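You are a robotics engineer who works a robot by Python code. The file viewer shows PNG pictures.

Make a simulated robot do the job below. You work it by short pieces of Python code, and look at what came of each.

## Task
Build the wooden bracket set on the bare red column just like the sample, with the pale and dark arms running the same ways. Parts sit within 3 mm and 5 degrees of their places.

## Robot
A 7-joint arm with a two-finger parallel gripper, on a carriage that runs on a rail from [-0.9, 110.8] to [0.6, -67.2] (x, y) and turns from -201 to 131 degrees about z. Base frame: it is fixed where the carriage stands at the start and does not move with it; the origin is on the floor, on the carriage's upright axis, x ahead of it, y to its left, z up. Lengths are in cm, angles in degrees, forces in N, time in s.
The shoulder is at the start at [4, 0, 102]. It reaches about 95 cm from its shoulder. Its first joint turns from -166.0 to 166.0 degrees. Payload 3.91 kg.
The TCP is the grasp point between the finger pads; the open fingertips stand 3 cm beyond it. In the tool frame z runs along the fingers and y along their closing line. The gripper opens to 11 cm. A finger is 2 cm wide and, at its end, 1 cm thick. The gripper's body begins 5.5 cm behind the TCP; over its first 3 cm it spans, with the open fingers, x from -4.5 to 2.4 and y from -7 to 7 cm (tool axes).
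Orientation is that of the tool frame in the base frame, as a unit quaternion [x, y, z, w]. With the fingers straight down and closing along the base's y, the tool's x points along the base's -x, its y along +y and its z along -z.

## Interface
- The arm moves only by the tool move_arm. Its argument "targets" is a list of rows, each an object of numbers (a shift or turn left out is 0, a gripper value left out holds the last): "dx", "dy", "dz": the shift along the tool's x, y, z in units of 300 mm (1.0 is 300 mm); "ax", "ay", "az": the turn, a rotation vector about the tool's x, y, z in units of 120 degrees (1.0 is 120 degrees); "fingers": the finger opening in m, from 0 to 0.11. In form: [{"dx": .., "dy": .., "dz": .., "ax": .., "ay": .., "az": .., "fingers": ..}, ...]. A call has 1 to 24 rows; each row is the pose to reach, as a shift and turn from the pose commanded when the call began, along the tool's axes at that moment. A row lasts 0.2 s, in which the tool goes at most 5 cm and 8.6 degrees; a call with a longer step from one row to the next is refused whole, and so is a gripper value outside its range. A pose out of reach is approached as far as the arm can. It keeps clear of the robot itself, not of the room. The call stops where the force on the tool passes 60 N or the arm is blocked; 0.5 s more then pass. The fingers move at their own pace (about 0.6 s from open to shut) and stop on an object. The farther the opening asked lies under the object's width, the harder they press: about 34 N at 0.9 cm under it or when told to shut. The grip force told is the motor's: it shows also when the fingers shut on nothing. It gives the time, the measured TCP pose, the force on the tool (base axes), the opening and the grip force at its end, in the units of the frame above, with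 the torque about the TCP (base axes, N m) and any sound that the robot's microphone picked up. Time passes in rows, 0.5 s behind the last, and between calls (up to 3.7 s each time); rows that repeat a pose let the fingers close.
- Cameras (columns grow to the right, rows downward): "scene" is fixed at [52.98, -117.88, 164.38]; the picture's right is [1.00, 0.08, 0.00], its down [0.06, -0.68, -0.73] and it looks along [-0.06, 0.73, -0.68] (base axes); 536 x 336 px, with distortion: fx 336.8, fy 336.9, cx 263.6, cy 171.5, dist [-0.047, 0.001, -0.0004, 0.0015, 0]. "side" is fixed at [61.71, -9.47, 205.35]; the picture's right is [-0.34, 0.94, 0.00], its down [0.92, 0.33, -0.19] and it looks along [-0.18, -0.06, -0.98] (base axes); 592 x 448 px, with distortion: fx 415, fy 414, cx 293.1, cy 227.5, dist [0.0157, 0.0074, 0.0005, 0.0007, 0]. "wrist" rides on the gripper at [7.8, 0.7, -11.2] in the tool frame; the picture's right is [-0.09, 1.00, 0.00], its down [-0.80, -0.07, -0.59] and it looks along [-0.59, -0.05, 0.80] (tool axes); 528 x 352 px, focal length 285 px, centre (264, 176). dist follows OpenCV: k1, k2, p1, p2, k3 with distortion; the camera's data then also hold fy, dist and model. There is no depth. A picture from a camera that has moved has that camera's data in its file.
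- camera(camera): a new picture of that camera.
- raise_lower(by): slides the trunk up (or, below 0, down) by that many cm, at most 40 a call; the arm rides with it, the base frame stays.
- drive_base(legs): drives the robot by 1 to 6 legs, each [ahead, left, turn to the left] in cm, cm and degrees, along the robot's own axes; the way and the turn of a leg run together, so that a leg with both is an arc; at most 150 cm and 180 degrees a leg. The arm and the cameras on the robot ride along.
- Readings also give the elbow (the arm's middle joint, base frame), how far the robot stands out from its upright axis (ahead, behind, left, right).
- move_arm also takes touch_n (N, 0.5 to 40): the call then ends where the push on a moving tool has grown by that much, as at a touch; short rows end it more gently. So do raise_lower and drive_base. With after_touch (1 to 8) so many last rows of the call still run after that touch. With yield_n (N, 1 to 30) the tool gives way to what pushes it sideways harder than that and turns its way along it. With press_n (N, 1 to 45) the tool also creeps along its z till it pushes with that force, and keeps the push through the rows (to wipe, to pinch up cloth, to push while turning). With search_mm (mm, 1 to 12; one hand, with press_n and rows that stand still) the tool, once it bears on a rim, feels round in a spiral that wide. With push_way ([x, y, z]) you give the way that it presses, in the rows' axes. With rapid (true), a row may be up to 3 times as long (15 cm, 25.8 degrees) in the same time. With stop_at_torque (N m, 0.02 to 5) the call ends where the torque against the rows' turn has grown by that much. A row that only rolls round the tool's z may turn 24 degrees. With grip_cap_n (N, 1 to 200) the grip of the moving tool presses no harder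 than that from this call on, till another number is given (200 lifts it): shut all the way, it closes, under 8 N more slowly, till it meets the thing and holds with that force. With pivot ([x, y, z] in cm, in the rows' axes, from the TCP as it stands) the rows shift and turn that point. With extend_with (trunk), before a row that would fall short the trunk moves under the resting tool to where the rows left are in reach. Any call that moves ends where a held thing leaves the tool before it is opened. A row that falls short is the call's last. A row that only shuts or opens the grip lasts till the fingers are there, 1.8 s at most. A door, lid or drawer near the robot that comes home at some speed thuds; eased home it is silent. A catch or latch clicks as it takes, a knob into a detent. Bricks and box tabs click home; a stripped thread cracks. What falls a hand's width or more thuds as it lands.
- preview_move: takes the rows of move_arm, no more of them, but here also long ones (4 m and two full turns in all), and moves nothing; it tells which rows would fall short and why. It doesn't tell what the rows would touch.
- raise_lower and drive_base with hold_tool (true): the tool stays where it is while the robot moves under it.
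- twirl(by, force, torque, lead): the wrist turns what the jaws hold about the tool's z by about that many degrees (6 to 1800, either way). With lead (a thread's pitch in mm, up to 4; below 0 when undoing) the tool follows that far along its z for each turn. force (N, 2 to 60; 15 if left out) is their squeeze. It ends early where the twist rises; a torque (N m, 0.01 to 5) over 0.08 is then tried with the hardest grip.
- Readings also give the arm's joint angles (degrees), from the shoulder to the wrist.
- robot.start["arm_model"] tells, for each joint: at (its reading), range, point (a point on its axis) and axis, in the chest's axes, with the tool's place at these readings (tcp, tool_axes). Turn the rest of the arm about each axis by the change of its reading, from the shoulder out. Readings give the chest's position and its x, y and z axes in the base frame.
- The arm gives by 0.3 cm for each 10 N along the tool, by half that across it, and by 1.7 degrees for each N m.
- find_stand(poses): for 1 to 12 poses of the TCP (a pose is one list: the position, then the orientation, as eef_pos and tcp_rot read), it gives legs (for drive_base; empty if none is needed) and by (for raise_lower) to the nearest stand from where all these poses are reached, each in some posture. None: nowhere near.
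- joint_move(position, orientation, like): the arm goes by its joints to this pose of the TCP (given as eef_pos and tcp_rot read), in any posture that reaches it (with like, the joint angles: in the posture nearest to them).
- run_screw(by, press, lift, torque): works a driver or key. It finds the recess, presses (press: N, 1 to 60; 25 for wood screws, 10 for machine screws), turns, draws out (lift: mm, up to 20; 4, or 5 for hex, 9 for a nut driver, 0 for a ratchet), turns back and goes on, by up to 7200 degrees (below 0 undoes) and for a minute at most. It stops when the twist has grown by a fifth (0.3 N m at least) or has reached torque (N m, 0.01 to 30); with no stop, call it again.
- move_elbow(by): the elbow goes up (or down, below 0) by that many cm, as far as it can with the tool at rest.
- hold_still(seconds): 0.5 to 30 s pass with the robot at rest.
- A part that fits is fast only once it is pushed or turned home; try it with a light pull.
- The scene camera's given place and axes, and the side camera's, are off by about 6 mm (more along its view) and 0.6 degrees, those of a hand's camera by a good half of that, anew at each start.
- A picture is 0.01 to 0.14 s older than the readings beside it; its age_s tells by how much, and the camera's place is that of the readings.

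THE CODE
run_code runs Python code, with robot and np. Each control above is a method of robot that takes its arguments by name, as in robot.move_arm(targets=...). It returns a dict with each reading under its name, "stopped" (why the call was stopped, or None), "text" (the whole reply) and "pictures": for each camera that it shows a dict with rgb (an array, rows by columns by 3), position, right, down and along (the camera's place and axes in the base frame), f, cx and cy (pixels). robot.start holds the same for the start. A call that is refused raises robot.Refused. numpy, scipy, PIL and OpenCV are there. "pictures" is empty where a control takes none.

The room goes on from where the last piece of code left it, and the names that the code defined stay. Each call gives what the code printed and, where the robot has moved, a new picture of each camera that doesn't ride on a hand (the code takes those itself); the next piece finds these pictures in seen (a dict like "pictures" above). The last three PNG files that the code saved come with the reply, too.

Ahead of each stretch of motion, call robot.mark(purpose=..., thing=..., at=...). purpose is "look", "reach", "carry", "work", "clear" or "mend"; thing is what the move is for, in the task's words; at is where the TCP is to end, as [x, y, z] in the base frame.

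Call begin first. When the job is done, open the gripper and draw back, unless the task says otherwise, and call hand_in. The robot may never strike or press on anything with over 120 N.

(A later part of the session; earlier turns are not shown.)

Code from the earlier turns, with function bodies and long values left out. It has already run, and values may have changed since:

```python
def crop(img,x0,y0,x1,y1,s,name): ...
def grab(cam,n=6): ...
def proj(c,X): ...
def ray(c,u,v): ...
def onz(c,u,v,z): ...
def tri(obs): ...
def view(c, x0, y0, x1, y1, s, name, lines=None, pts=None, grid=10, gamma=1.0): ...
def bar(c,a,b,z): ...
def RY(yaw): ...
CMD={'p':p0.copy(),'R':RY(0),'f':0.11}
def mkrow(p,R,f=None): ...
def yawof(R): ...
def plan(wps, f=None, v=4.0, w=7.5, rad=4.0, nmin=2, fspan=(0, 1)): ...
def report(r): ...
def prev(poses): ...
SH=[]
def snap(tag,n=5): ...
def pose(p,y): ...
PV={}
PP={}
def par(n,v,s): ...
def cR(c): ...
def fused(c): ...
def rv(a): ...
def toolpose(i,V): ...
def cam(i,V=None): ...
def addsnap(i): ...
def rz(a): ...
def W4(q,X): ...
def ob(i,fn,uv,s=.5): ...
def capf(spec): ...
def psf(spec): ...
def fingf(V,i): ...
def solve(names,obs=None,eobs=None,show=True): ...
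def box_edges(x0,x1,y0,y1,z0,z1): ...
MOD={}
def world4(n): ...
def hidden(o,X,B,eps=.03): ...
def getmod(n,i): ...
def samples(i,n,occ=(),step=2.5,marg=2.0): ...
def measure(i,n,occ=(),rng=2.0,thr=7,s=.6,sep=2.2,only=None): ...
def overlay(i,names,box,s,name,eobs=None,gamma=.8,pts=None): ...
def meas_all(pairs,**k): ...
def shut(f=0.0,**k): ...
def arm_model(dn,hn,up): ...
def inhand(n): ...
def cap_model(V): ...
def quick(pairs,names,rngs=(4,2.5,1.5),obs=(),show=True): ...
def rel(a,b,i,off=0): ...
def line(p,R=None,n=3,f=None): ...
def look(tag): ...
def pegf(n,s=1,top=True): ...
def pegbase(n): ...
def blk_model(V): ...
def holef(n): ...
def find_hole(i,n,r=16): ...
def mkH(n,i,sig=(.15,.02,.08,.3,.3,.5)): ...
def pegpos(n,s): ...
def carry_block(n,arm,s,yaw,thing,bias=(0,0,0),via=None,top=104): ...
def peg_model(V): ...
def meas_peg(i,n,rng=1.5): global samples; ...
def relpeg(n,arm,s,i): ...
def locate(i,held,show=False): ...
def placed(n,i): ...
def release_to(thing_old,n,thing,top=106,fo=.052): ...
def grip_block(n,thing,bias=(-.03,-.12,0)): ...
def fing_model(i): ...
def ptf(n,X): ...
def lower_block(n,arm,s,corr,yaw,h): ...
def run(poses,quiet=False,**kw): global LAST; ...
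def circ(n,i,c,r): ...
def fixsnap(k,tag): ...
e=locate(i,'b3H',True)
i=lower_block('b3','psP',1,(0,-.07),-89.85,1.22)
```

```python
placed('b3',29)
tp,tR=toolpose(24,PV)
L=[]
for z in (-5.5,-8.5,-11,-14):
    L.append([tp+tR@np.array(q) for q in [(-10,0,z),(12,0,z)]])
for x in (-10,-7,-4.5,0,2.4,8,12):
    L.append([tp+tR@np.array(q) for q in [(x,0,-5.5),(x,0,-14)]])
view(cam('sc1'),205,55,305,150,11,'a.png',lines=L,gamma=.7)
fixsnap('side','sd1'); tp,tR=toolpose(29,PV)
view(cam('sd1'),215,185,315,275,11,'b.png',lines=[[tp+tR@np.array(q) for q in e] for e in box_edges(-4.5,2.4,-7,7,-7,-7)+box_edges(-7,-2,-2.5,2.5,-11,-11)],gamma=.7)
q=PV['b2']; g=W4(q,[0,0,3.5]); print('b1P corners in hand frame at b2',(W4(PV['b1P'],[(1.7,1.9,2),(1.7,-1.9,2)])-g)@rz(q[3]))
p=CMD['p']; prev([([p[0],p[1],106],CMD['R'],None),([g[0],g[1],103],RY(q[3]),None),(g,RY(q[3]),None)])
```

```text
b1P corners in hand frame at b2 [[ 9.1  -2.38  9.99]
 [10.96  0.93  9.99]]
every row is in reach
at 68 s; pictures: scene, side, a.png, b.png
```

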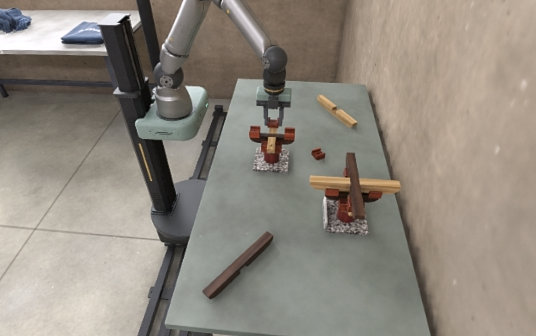

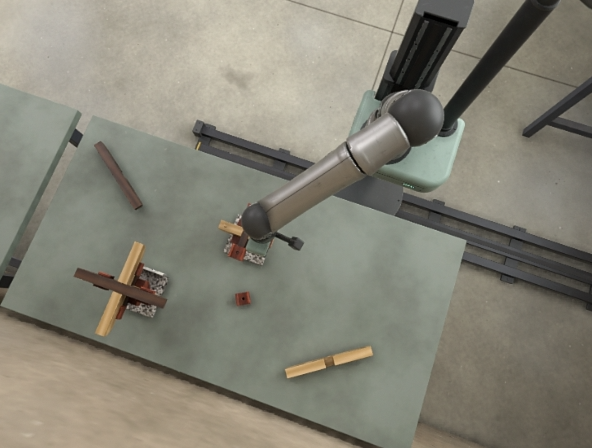

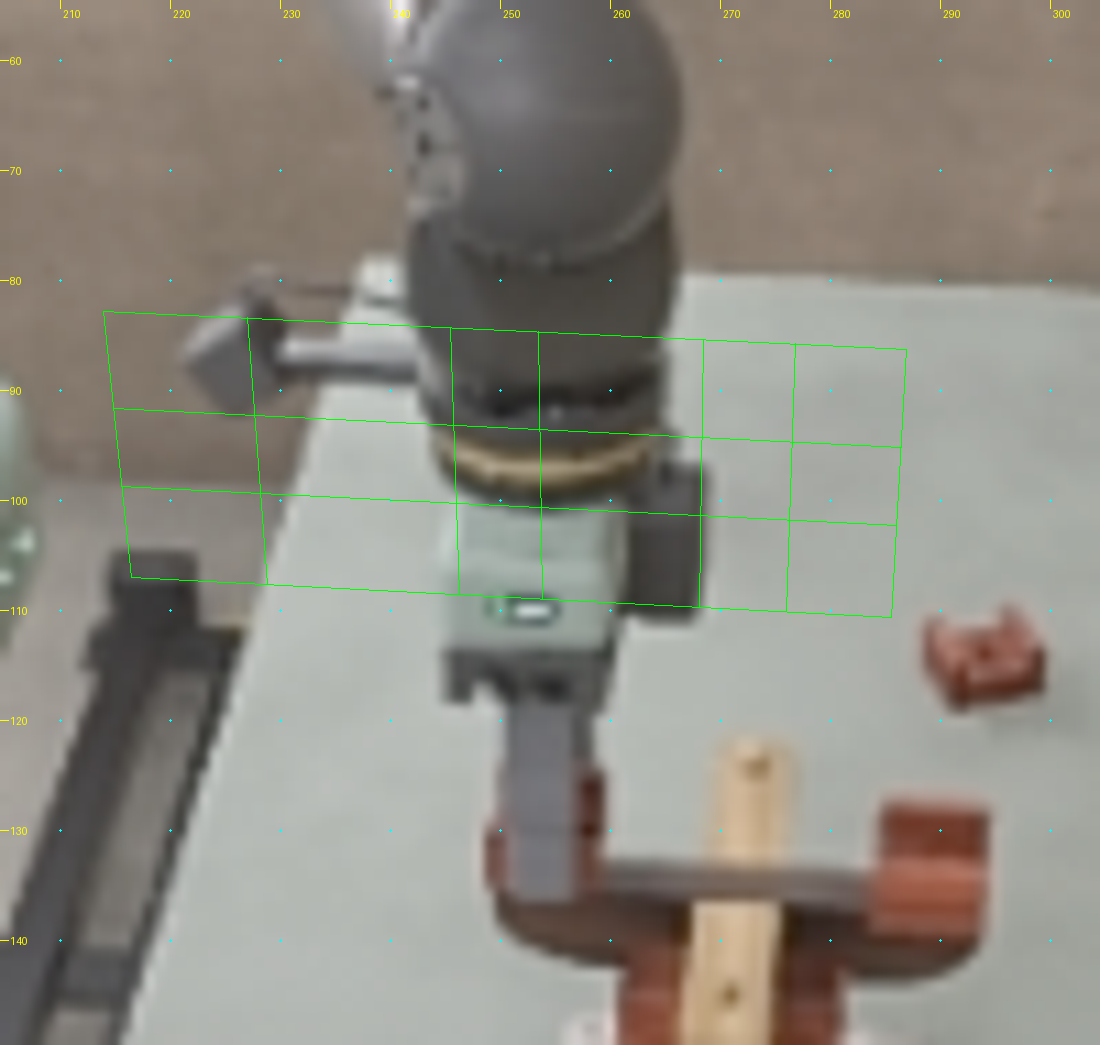

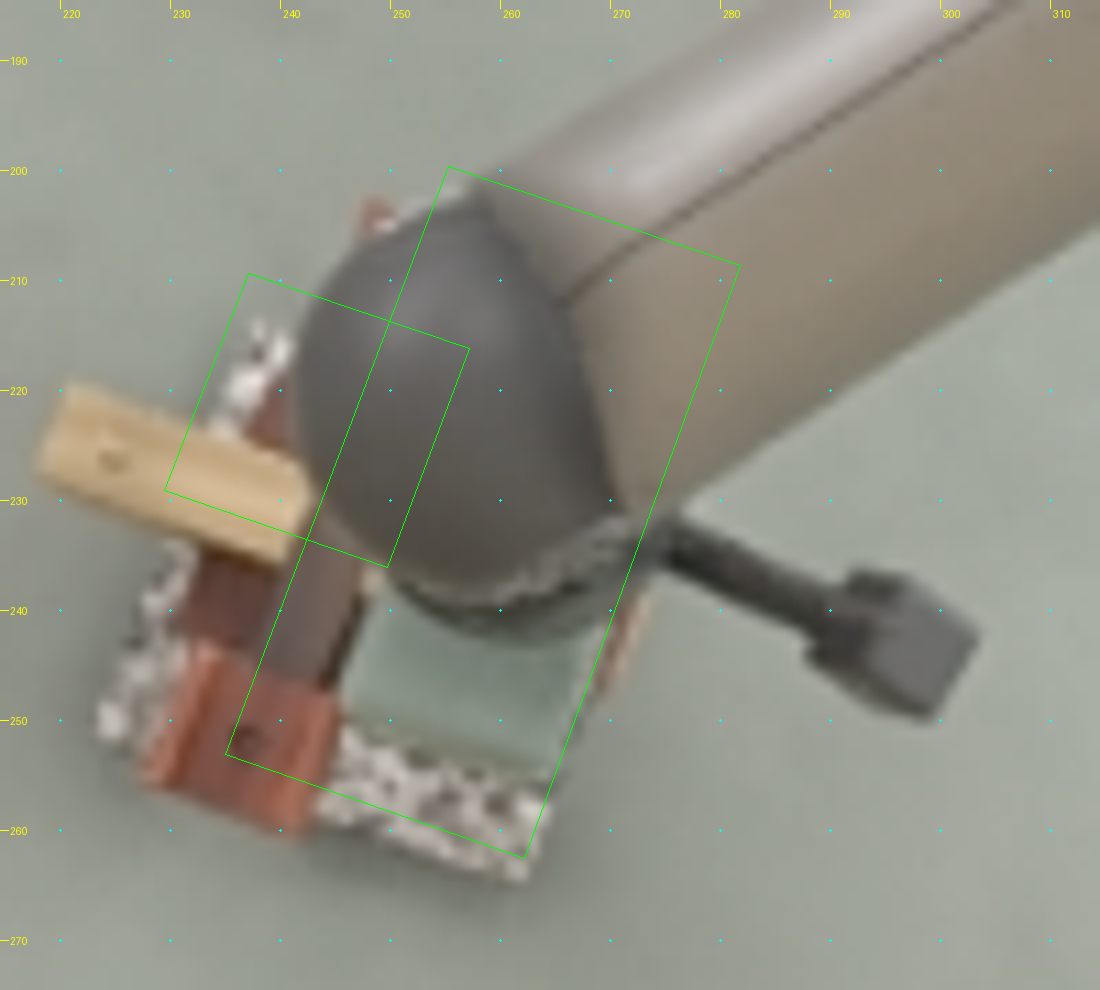

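```python
i=release_to('third small red block','b2','fourth small red block',top=107)
```

```text
t 68.4 stop None pos [47.12, -22.06, 99.84] err [-0.1   0.14 -0.01] roterr [-0.16 -0.    0.25] F [-0.6, 0.2, -0.1] T [-0.02, 0.03, 0.0] open 5.16 0.0 
  q [-7.5, 24.8, -43.9, 103.5, 19.5, 59.5, 45.9] {}
14
t 71.6 stop None pos [63.71, -23.59, 92.55] err [-0.15 -0.1   0.05] roterr [-0.03  0.11  0.07] F [0.3, 0.6, -0.6] T [0.01, -0.01, 0.0] open 5.48 0.1 
  q [-3.0, 55.0, -47.3, 69.4, 39.4, 71.4, 107.0] {}
snap 30 above b2
hole [[269.64 109.75]] pred 270.4 106.2 r 5.67
cost 9.7 n 117
  b2 [  63.62  -23.56   84.88 -149.49] +- [0.01 0.01 0.03 0.3 ]
at 72 s; pictures: scene, side, a.png
```

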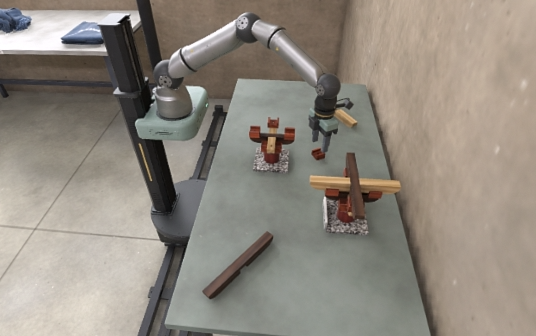

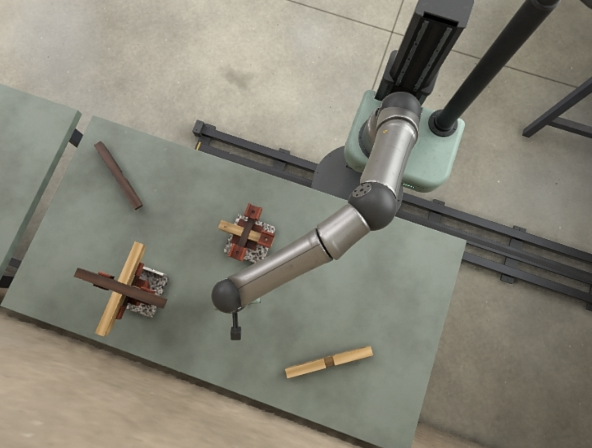

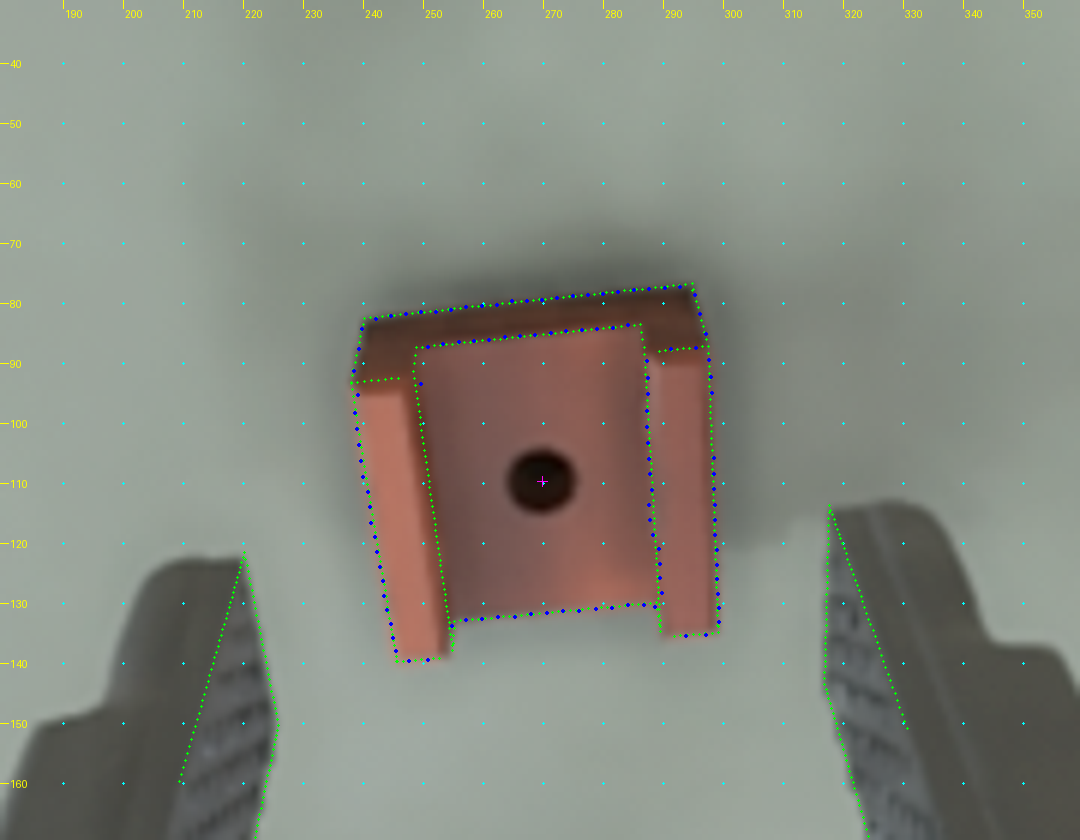

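```python
grip_block('b2','fourth small red block',bias=(.08,0,0))
i=carry_block('b2','psP',-1,-89.85,'fourth small red block',bias=(0.02,-.14,0),top=105.5)
e=locate(i,'b2H',True); quick([(i,'b2H',())],['b2H'],rngs=(2,1.5)); d,yw=relpeg('b2','psP',-1,i); print(toolpose(i,PV)[0]-SH[i]['cp'])
overlay(i,['b2H','cap','psP','dsP','b1P','b4P','fing'],(70,0,450,210),4,'a.png',e,gamma=.6)
```

```text
t 74.2 stop None pos [63.55, -23.36, 88.38] err [-0.15  0.2   0.  ] roterr [-0.11 -0.03 -0.14] F [-0.8, 0.5, 0.0] T [0.01, -0.01, -0.01] open 3.75 20.4 
  q [-2.6, 57.3, -45.4, 71.8, 40.6, 66.9, 104.8] {}
snap 31 b2 gripped
offset [ 0.    0.2  -3.54]
hole [[269.73 137.13]] pred 270.0 138.4 r 6.74
cost 17.1 n 127
  b2H [-0.13 -0.   -3.45  0.1   0.03  0.17] +- [0.02 0.01 0.04 0.26 0.25 0.24]
16
t 77.9 stop None pos [47.48, -33.79, 100.97] err [0.17 0.14 0.02] roterr [ 0.08  0.08 -0.23] F [-0.5, -0.6, -0.1] T [-0.02, 0.01, -0.03] open 3.75 20.4 
  q [9.7, 33.3, -41.0, 88.4, 23.0, 67.1, 35.0] {}
snap 32 b2 hover
cost 67.6 n 168
  s32 [-0.03  0.08 -0.03 -0.04 -0.09  0.15] +- [0.01 0.01 0.03 0.09 0.09 0.07]
cost 14.9 n 115
  b2H [-0.11 -0.   -3.48  0.03  0.02  0.  ] +- [0.02 0.01 0.03 0.26 0.24 0.24]
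b2 - peg [0.08 0.03 1.15] yaw -0.28 tilt [-0.03 -0.04]
[0.06 0.19 0.03]
at 78 s; pictures: scene, side, a.png
```

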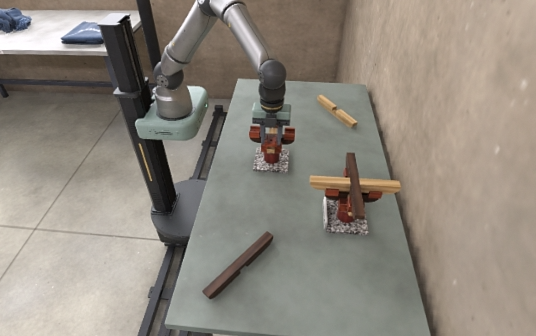

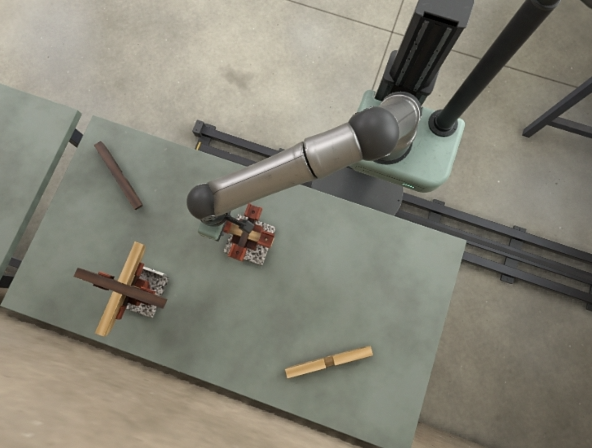

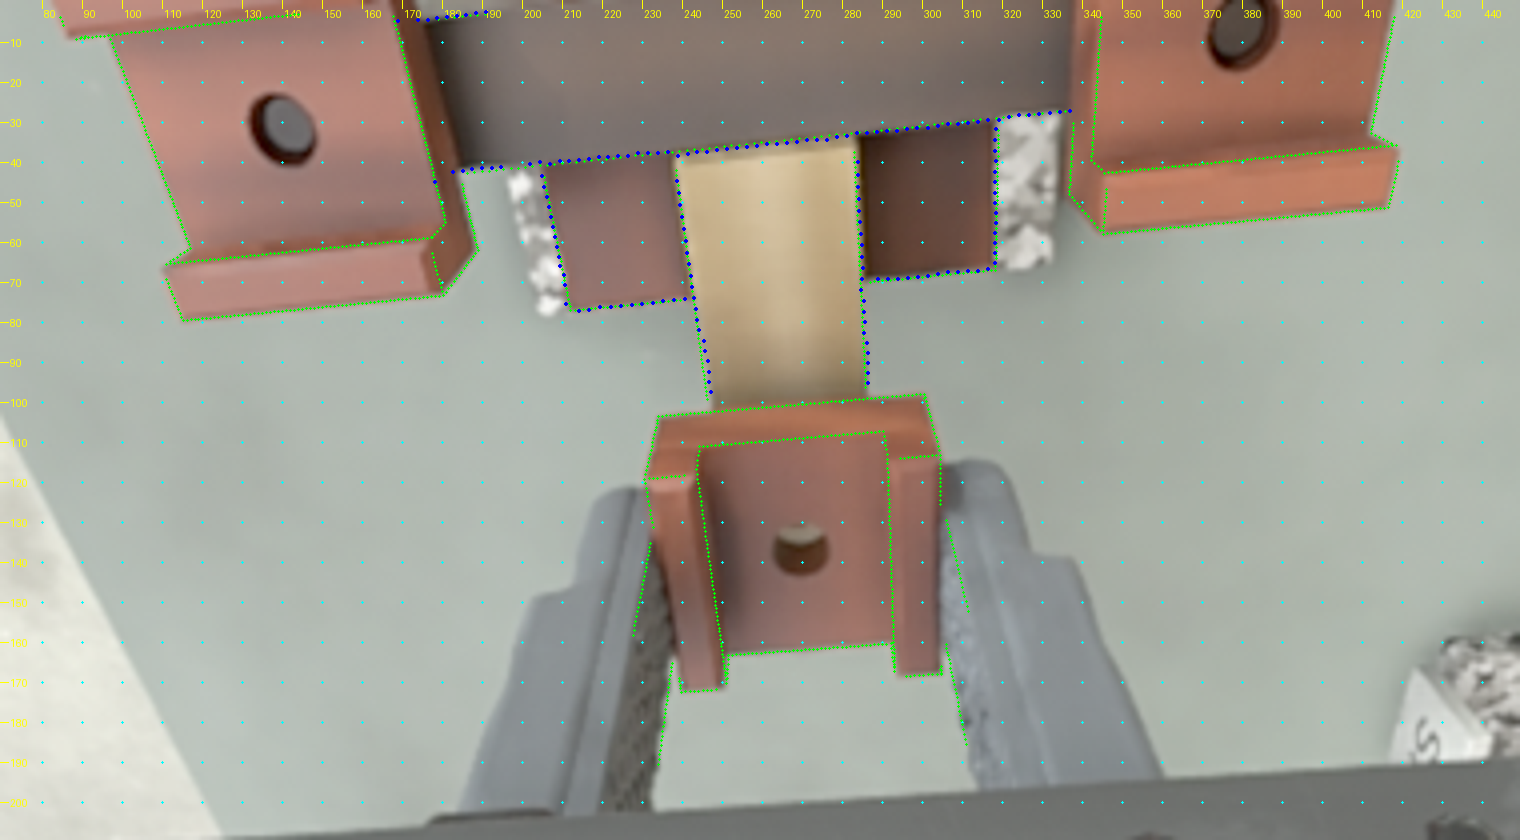

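```python
REF=['cap','psP','dsP','b1P','b4P']
i=lower_block('b2','psP',-1,(-.08,-.02),-89.55,1.15)
```

```text
t 79.4 stop stopped in row 5: the force on the tool changed by as much as was asked; the commanded pose now lies on the row's line, as far along as the tool got pos [47.25, -33.78, 100.54] err [0.02 0.17 0.  ] roterr [0.08 0.08 0.04] F [0.2, 1.3, 0.2] T [-0.01, -0.06, 0.02] open 3.75 20.5 
  q [9.9, 33.3, -40.8, 89.1, 23.1, 66.4, 34.2] {}
snap 33 b2 down
cost 88.4 n 387
  s33 [ 0.11  0.07 -0.   -0.   -0.07  0.04] +- [0.01 0.01 0.01 0.07 0.08 0.03]
b2 - peg [-0.08  0.01  0.74] yaw 0.08 tilt [ 0.01 -0.07]
hole [[269.44 137.18]] pred 269.7 137.2 r 6.77
at 79 s; pictures: scene, side, a.png
```

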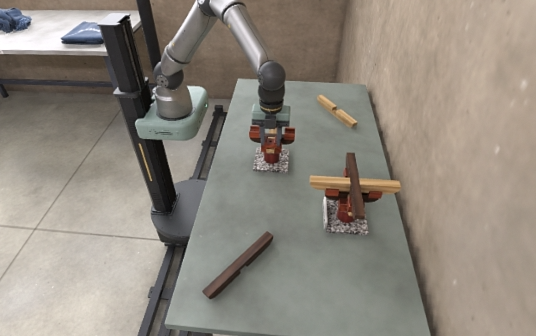

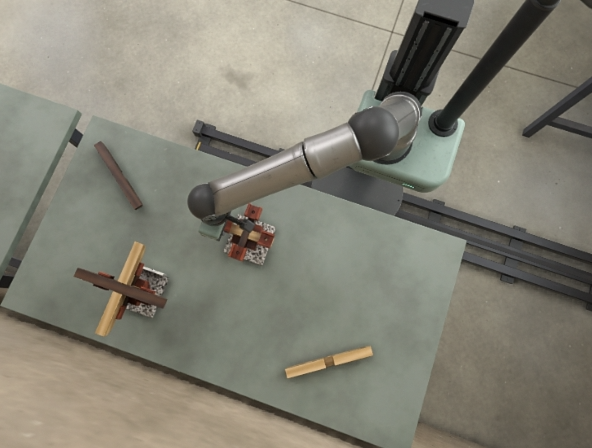

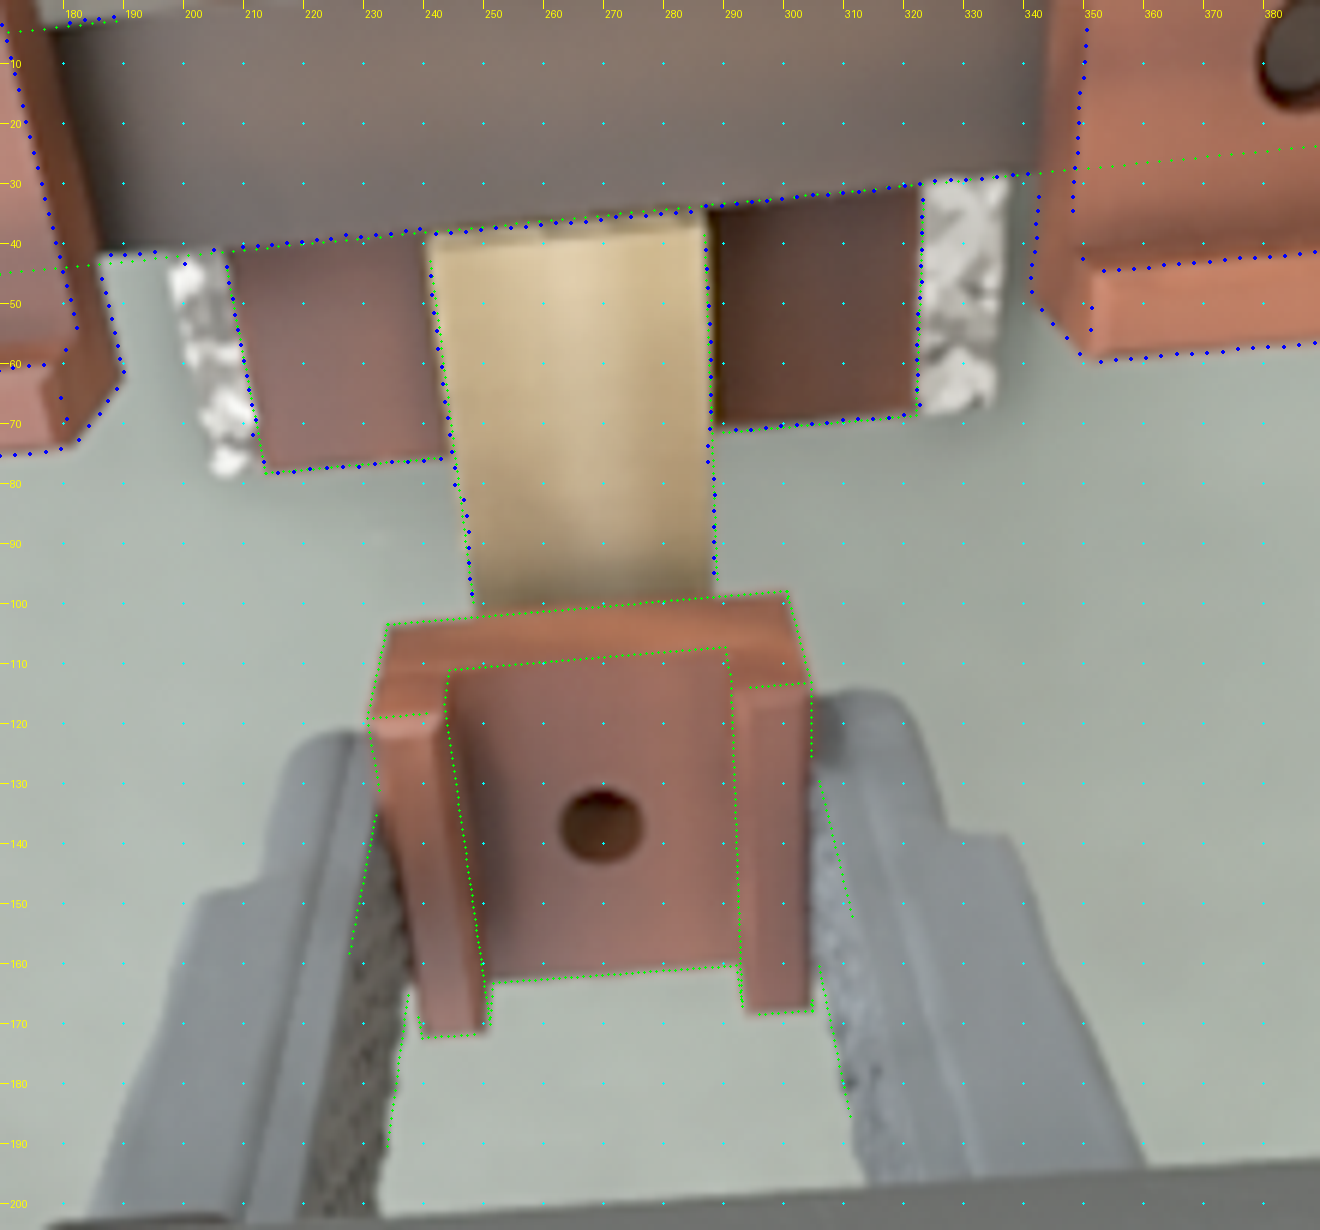

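```python
p=CMD['p']+[.08,0,0]
r=run([(p+[0,0,-z],CMD['R'],None) for z in (0,.1,.25,.42,.58,.72,.86)],touch_n=5)
i=look('b2 down'); e=locate(i,'b2H',True); relpeg('b2','psP',-1,i)
overlay(i,['b2H']+REF+['fing'],(70,0,450,210),4,'a.png',e,gamma=.6)
```

```text
t 81.6 stop stopped in row 7: the force on the tool changed by as much as was asked; the commanded pose now lies on the row's line, as far along as the tool got pos [47.24, -33.87, 99.84] err [-0.07  0.08  0.  ] roterr [0.08 0.08 0.04] F [0.1, -0.3, 0.8] T [-0.01, 0.0, -0.01] open 3.75 20.9 
  q [10.1, 33.8, -40.5, 89.4, 23.3, 65.6, 34.1] {}
snap 34 b2 down
cost 106.4 n 415
  s34 [ 0.07  0.11  0.02 -0.03 -0.13  0.  ] +- [0.01 0.   0.01 0.07 0.08 0.03]
b2 - peg [ 0.01 -0.02  0.07] yaw 0.05 tilt [-0.08 -0.01]
at 82 s; pictures: scene, side, a.png
```

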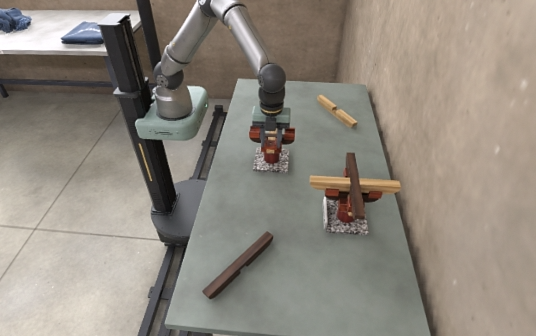

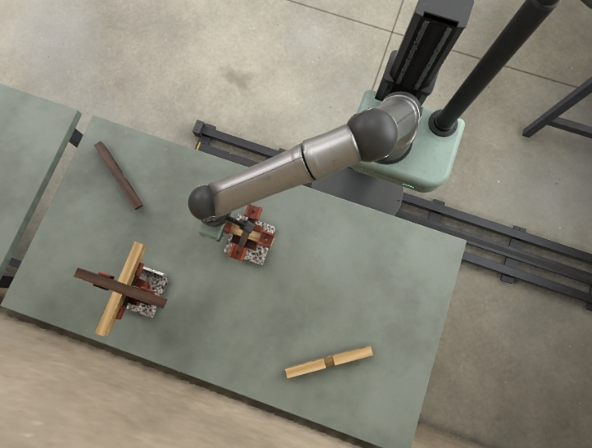

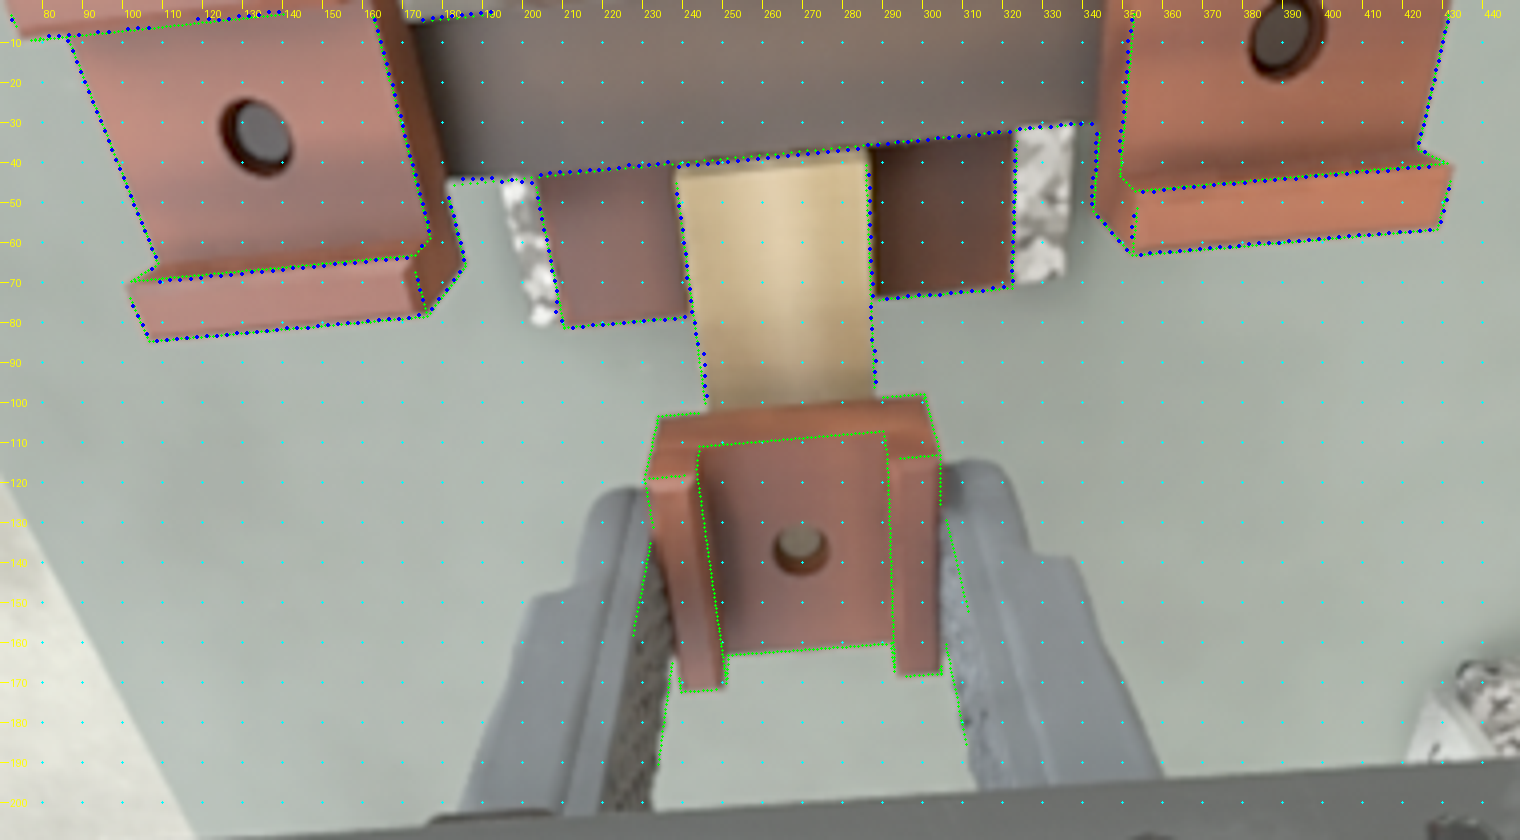

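```python
placed('b2',34); PV['b2P'][2]=PP['b2P'][0][2]=96.36
quick([(k,n,tuple(REF)+('b2H',)) for k in(32,33,34) for n in REF],['s32','s33','s34','b1P','b4P'],rngs=(2,1.5))
p=CMD['p'].copy(); q=PV['pl']; g=W4(q,[2.5,0,.9])+[-.2,-.1,0]
rows=plan([([p[0],p[1],107],CMD['R']),([g[0],g[1],100],RY(q[3])),([g[0],g[1],94],RY(q[3]))],rad=3.5); prev(rows)
robot.mark(purpose='clear',thing='fourth small red block',at=[float(p[0]),float(p[1]),105.0])
run([(p,CMD['R'],.052)])
robot.mark(purpose='reach',thing='long pale arm',at=list(map(float,g)))
run(plan([([p[0],p[1],107],CMD['R']),([g[0],g[1],100],RY(q[3])),([g[0],g[1],94],RY(q[3]))],f=.044,rad=3.5,fspan=(.3,.9)))
i=look('above pl')
par('pl',q+[-.2,-.1,0,0],[1,1,.04,2]); par('pld',[12.03,1.21,1.26],[.03,.01,.03])
overlay(i,['pl','fing'],(150,0,400,215),6,'a.png')
```

```text
cost 289.6 n 1200
  s32 [-0.01  0.09 -0.04 -0.1  -0.07  0.13] +- [0.01 0.01 0.02 0.08 0.08 0.05]
  s33 [ 0.11  0.06 -0.04 -0.   -0.07  0.06] +- [0.01 0.01 0.02 0.08 0.08 0.05]
  s34 [ 0.07  0.1  -0.02 -0.03 -0.1  -0.  ] +- [0.01 0.01 0.02 0.08 0.08 0.05]
  b1P [ 53.04 -27.81  96.37   0.18] +- [0.01 0.01 0.02 0.15]
  b4P [ 41.43 -27.84  96.41   0.36] +- [0.01 0.01 0.02 0.13]
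every row is in reach
t 82.2 stop None pos [47.23, -33.87, 99.83] err [-0.08  0.08 -0.01] roterr [0.08 0.08 0.04] F [-0.1, -0.1, 0.1] T [0.03, 0.01, -0.03] open 5.16 0.0 
  q [10.1, 33.8, -40.5, 89.4, 23.3, 65.6, 34.1] {}
t 86.1 stop None pos [72.9, 2.72, 94.14] err [-0.14  0.19  0.14] roterr [0.   0.   0.09] F [-0.4, -0.3, 0.0] T [0.03, -0.02, 0.02] open 4.57 0.0 
  q [-13.1, 57.0, -26.2, 51.0, 22.5, 75.9, 48.2] {}
snap 35 above pl
at 86 s; pictures: scene, side, a.png
```

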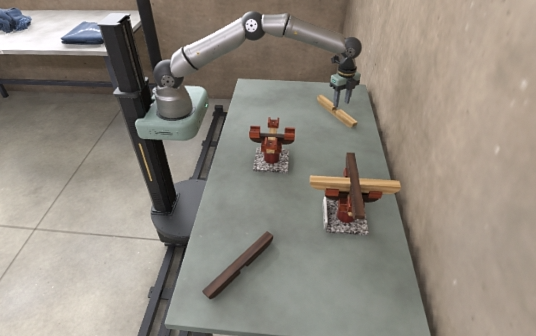

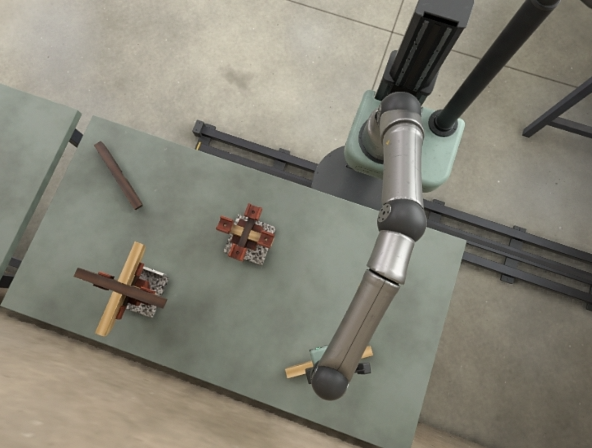

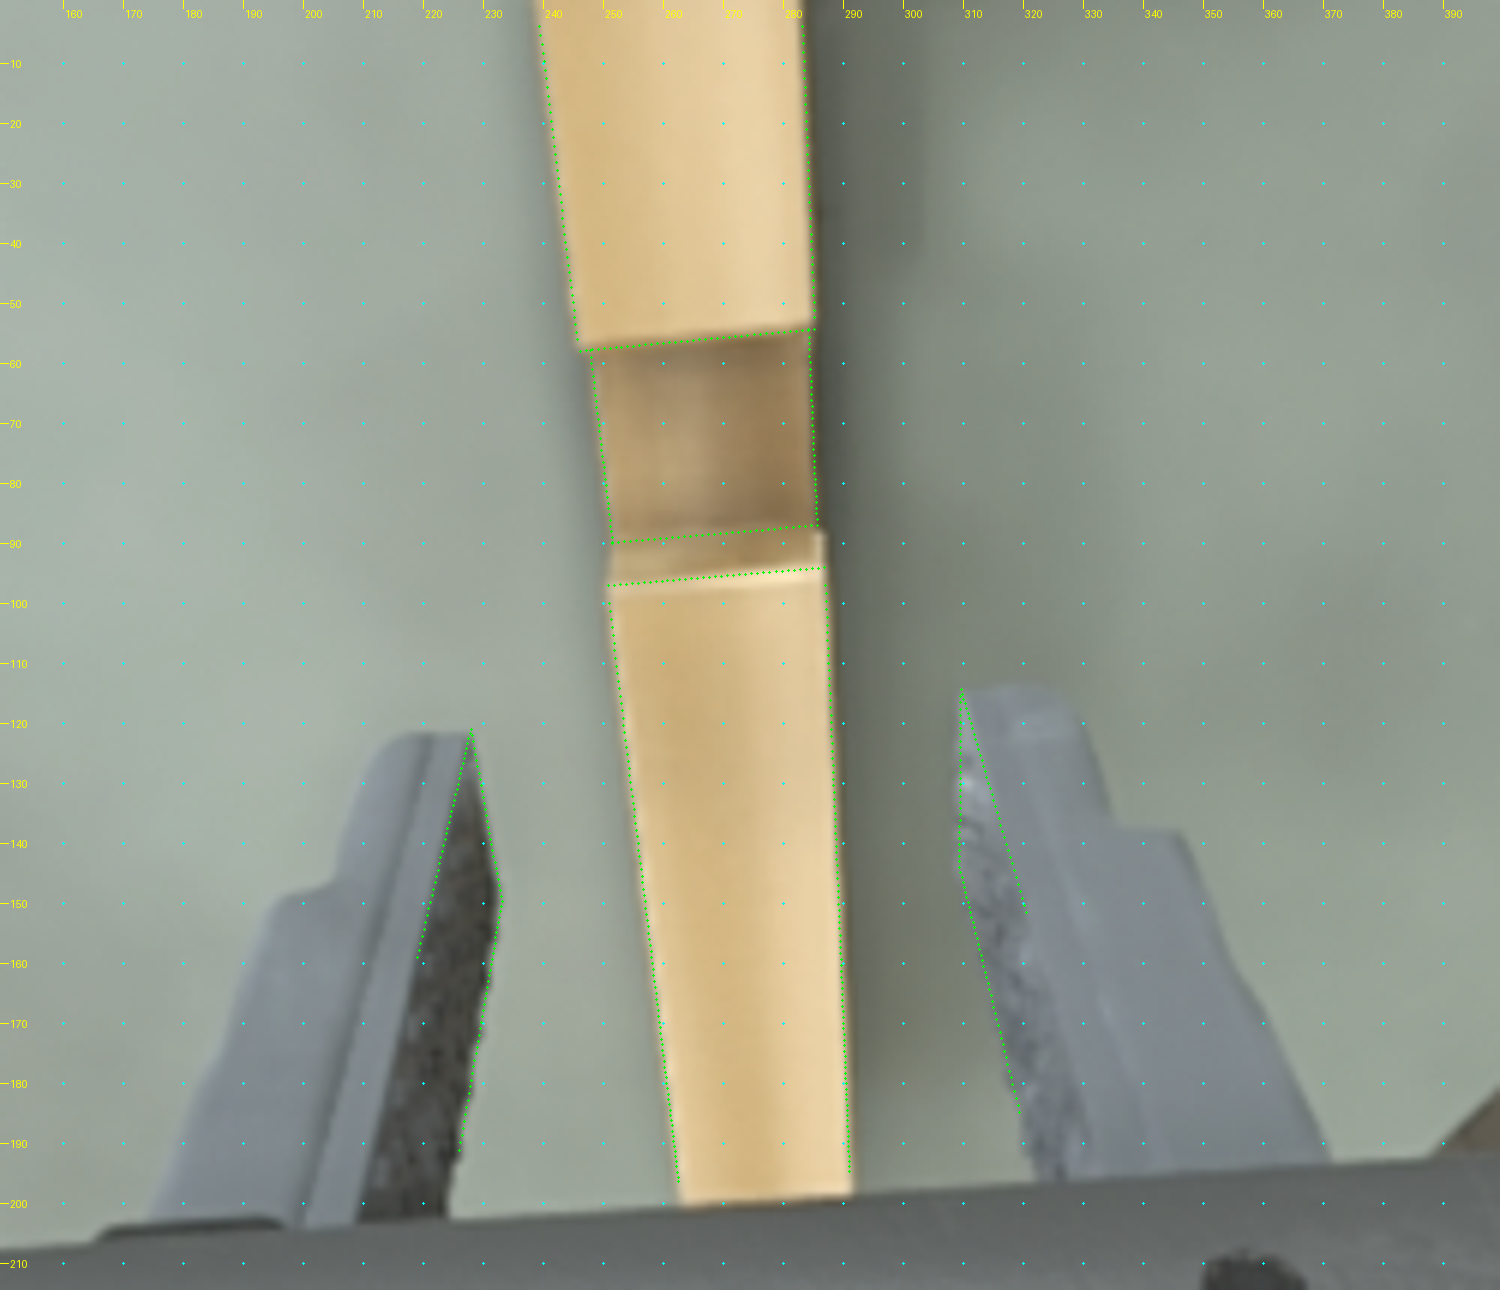

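```python
quick([(35,'pl',())],['pl','pld'],rngs=(2.5,1.5))
q=PV['pl']; g=W4(q,[2.45,0,.9])
robot.mark(purpose='reach',thing='long pale arm',at=list(map(float,g)))
run(plan([(g+[.08,-.15,0],RY(q[3]))],v=2.2),quiet=True); r=shut(0.0,grip_cap_n=32)
assert 2.1<r['opening']<2.5
i=look('pl gripped'); mkH('pl',i,(.15,.02,.08,.3,.3,.5)); quick([(i,'plH',())],['plH'])
C=np.array([(PV['b2P'][0]+PV['b3P'][0])/2,(PV['b1P'][1]+PV['b4P'][1])/2,96.36+1.2+3]); dd=PV['b1P']-PV['b4P']; yaw=np.degrees(np.arctan2(dd[1],dd[0])); print(C,yaw,PV['b2P'],PV['b3P'])
yaw=.2; par('plT',[*C,yaw],[.1,.05,.03,.3]); MOD['plT']=(MOD['pl'][0],world4('plT'))
t=C-rz(yaw)@PV['plH'][:3]
robot.mark(purpose='carry',thing='long pale arm',at=list(map(float,t)))
t=t+[0,-.14,0]; p=CMD['p'].copy()
rows=plan([([p[0]-1,p[1],98],RY(-54)),([t[0]+7,t[1]+13,106.5],RY(-5)),([t[0],t[1],106.5],RY(yaw)),(t+[0,0,2.3],RY(yaw))],rad=5)+[(t+[0,0,z],RY(yaw),None) for z in (1.85,1.5,1.25)]
print(len(rows)); run(rows); i=look('pl hover')
REF=['cap','psP','dsP','b1P','b4P','b2P','b3P']
e=locate(i,'plH',True); e+=quick([(i,'plH',())],['plH'],rngs=(2.5,1.5)); rel('plH','plT',i); print(toolpose(i,PV)[0]-SH[i]['cp'])
overlay(i,['plH']+REF+['fing'],(70,0,450,210),4,'a.png',e,gamma=.7)
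```

```text
cost 18.7 n 199
  pl [ 71.61   4.63  87.86 -55.83] +- [0.01 0.01 0.04 0.05]
  pld [12.03  1.21  1.27] +- [0.03 0.   0.01]
t 88.1 stop None pos [73.15, 2.57, 88.9] err [0.08 0.12 0.14] roterr [ 0.    0.   -0.02] F [0.0, 0.6, 0.5] T [0.0, 0.01, -0.01] open 2.31 33.9 
  q [-12.9, 60.0, -25.1, 53.8, 23.1, 70.2, 47.4] {}
snap 36 pl gripped
offset [-2.54 -0.06 -1.1 ]
cost 28.1 n 184
  plH [-2.55 -0.   -1.04 -0.07 -0.07 -0.24] +- [0.01 0.   0.03 0.22 0.24 0.07]
[ 47.23 -27.82 100.56] 0.14606608458795906 [ 47.29 -33.68  96.36 -89.6 ] [ 47.17 -22.08  96.37 -89.41]
18
t 92.0 stop None pos [49.83, -27.87, 102.89] err [0.05 0.08 0.04] roterr [-0.11 -0.   -0.31] F [0.9, 0.0, -1.1] T [0.03, -0.03, 0.03] open 2.31 34.0 
  q [14.4, 26.2, -22.9, 90.1, 10.7, 65.9, -39.5] {}
snap 37 pl hover
cost 168.4 n 443
  s37 [-0.1   0.01 -0.15 -0.04 -0.12  0.21] +- [0.01 0.01 0.01 0.08 0.08 0.04]
cost 29.6 n 179
  plH [-2.57  0.01 -1.    0.1  -0.19 -0.2 ] +- [0.01 0.01 0.03 0.23 0.22 0.09]
plH - plT [-0.09  0.01  1.2 ] [-0.07 -0.29 -0.28]
[-0.07  0.13 -0.09]
at 92 s; pictures: scene, side, a.png
```

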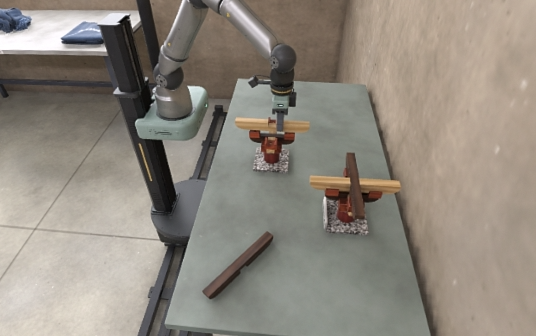

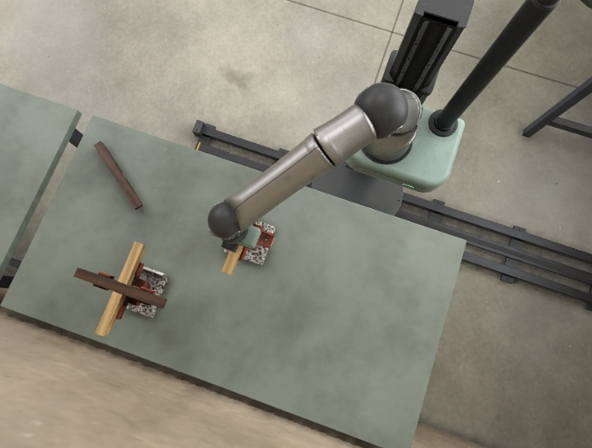

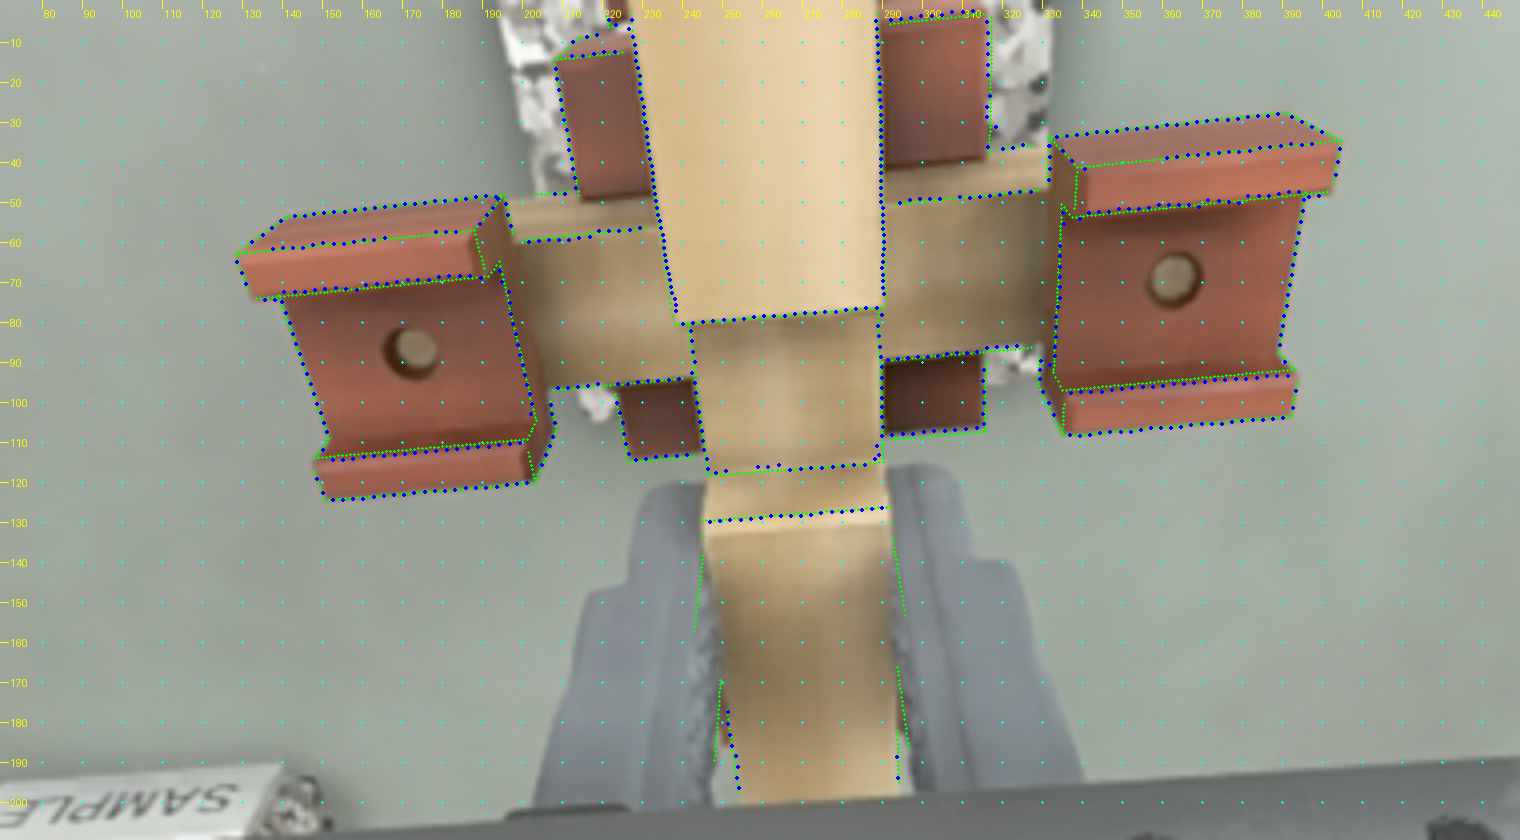

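```python
def refpairs(i,held): return [(i,n,tuple(m for m in REF if m!=n)+((held,) if held else ())) for n in REF]
quick(refpairs(37,'plH'),['s37','b2P','b3P','psP'],rngs=(2,1.5))
PV['plT'][0]=(PV['b2P'][0]+PV['b3P'][0])/2; d,r_=rel('plH','plT',37)
p=CMD['p']+[-d[0]*.5,-d[1]-.03,0]; R=RY(.45)
r=run([(p+[0,0,-z],R,None) for z in (.12,.3,.5,.7,.9)],touch_n=4)
i=look('pl entering'); e=locate(i,'plH',True); rel('plH','plT',i)
```

```text
cost 124.5 n 458
  s37 [-0.05  0.02 -0.08  0.    0.02  0.02] +- [0.02 0.02 0.02 0.09 0.09 0.08]
  b2P [ 47.32 -33.68  96.39 -89.58] +- [0.01 0.01 0.02 0.23]
  b3P [ 47.24 -22.05  96.41 -89.83] +- [0.01 0.01 0.02 0.22]
  psP [ 47.29 -27.78  96.35  90.33] +- [0.01 0.1  0.02 0.13]
plH - plT [-0.1   0.02  1.27] [-0.03 -0.15 -0.47]
t 93.3 stop None pos [49.84, -28.0, 101.82] err [ 0.01  0.   -0.13] roterr [-0.11 -0.    0.01] F [-0.1, 0.1, -0.9] T [0.01, 0.01, -0.02] open 2.31 33.9 
  q [14.7, 26.9, -22.6, 90.5, 10.9, 64.8, -40.2] {}
snap 38 pl entering
cost 131.2 n 488
  s38 [ 0.07  0.03  0.03 -0.01  0.01  0.03] +- [0.01 0.01 0.01 0.08 0.07 0.03]
plH - plT [ 0.06 -0.1   0.35] [ 0.02 -0.19  0.01]
at 93 s; pictures: scene, side
```

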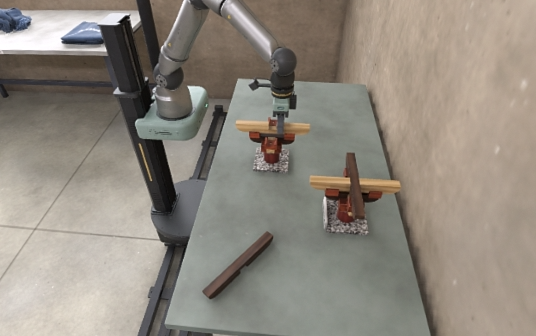

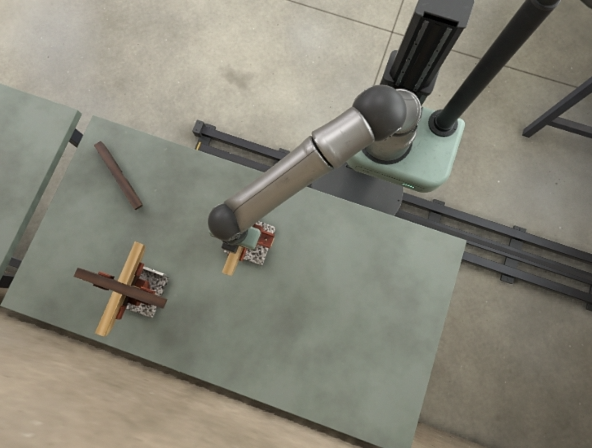

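```python
p=CMD['p']+[-.04,.07,0]
r=run([(p+[0,0,-z],R,None) for z in (.12,.28,.42,.54)],touch_n=6)
i=look('pl seated'); e=locate(i,'plH',True); e+=quick([(i,'plH',())],['plH'],rngs=(2.5,1.5)); rel('plH','plT',i)
overlay(i,['plH']+REF+['fing'],(70,0,450,210),4,'a.png',e,gamma=.7)
q=PV['dl']; g=W4(q,[2.6,0,1.0]); print(g)
for ps_ in ([pose(g,54),pose(g+[0,0,12],54)],[pose(g,54),pose(g+[0,0,16],54),pose([47.3,-25.2,101.5],90),pose([47.3,-25.2,108],90)]): print(robot.find_stand(poses=ps_)['text'])
```

```text
t 94.5 stop None pos [49.78, -27.82, 101.5] err [-0.01  0.11  0.09] roterr [-0.11 -0.12  0.01] F [0.7, 0.1, 1.4] T [-0.01, -0.12, 0.0] open 2.31 33.8 
  q [14.7, 27.0, -22.5, 91.1, 11.0, 64.0, -40.2] {}
snap 39 pl seated
cost 139.9 n 491
  s39 [ 0.02 -0.05 -0.02 -0.01  0.01  0.04] +- [0.01 0.01 0.01 0.08 0.07 0.03]
cost 20.3 n 181
  plH [-2.57  0.01 -1.    0.12 -0.27 -0.23] +- [0.01 0.   0.03 0.21 0.22 0.07]
plH - plT [-0.01 -0.02 -0.02] [-0.03 -0.34 -0.  ]
[ 43.94 -69.19  88.85]
legs: [[0.25, -29.17, 0.0]]
by: 0.0
legs: [[0.26, -31.02, 0.0]]
by: 0.0
at 95 s; pictures: scene, side, a.png
```

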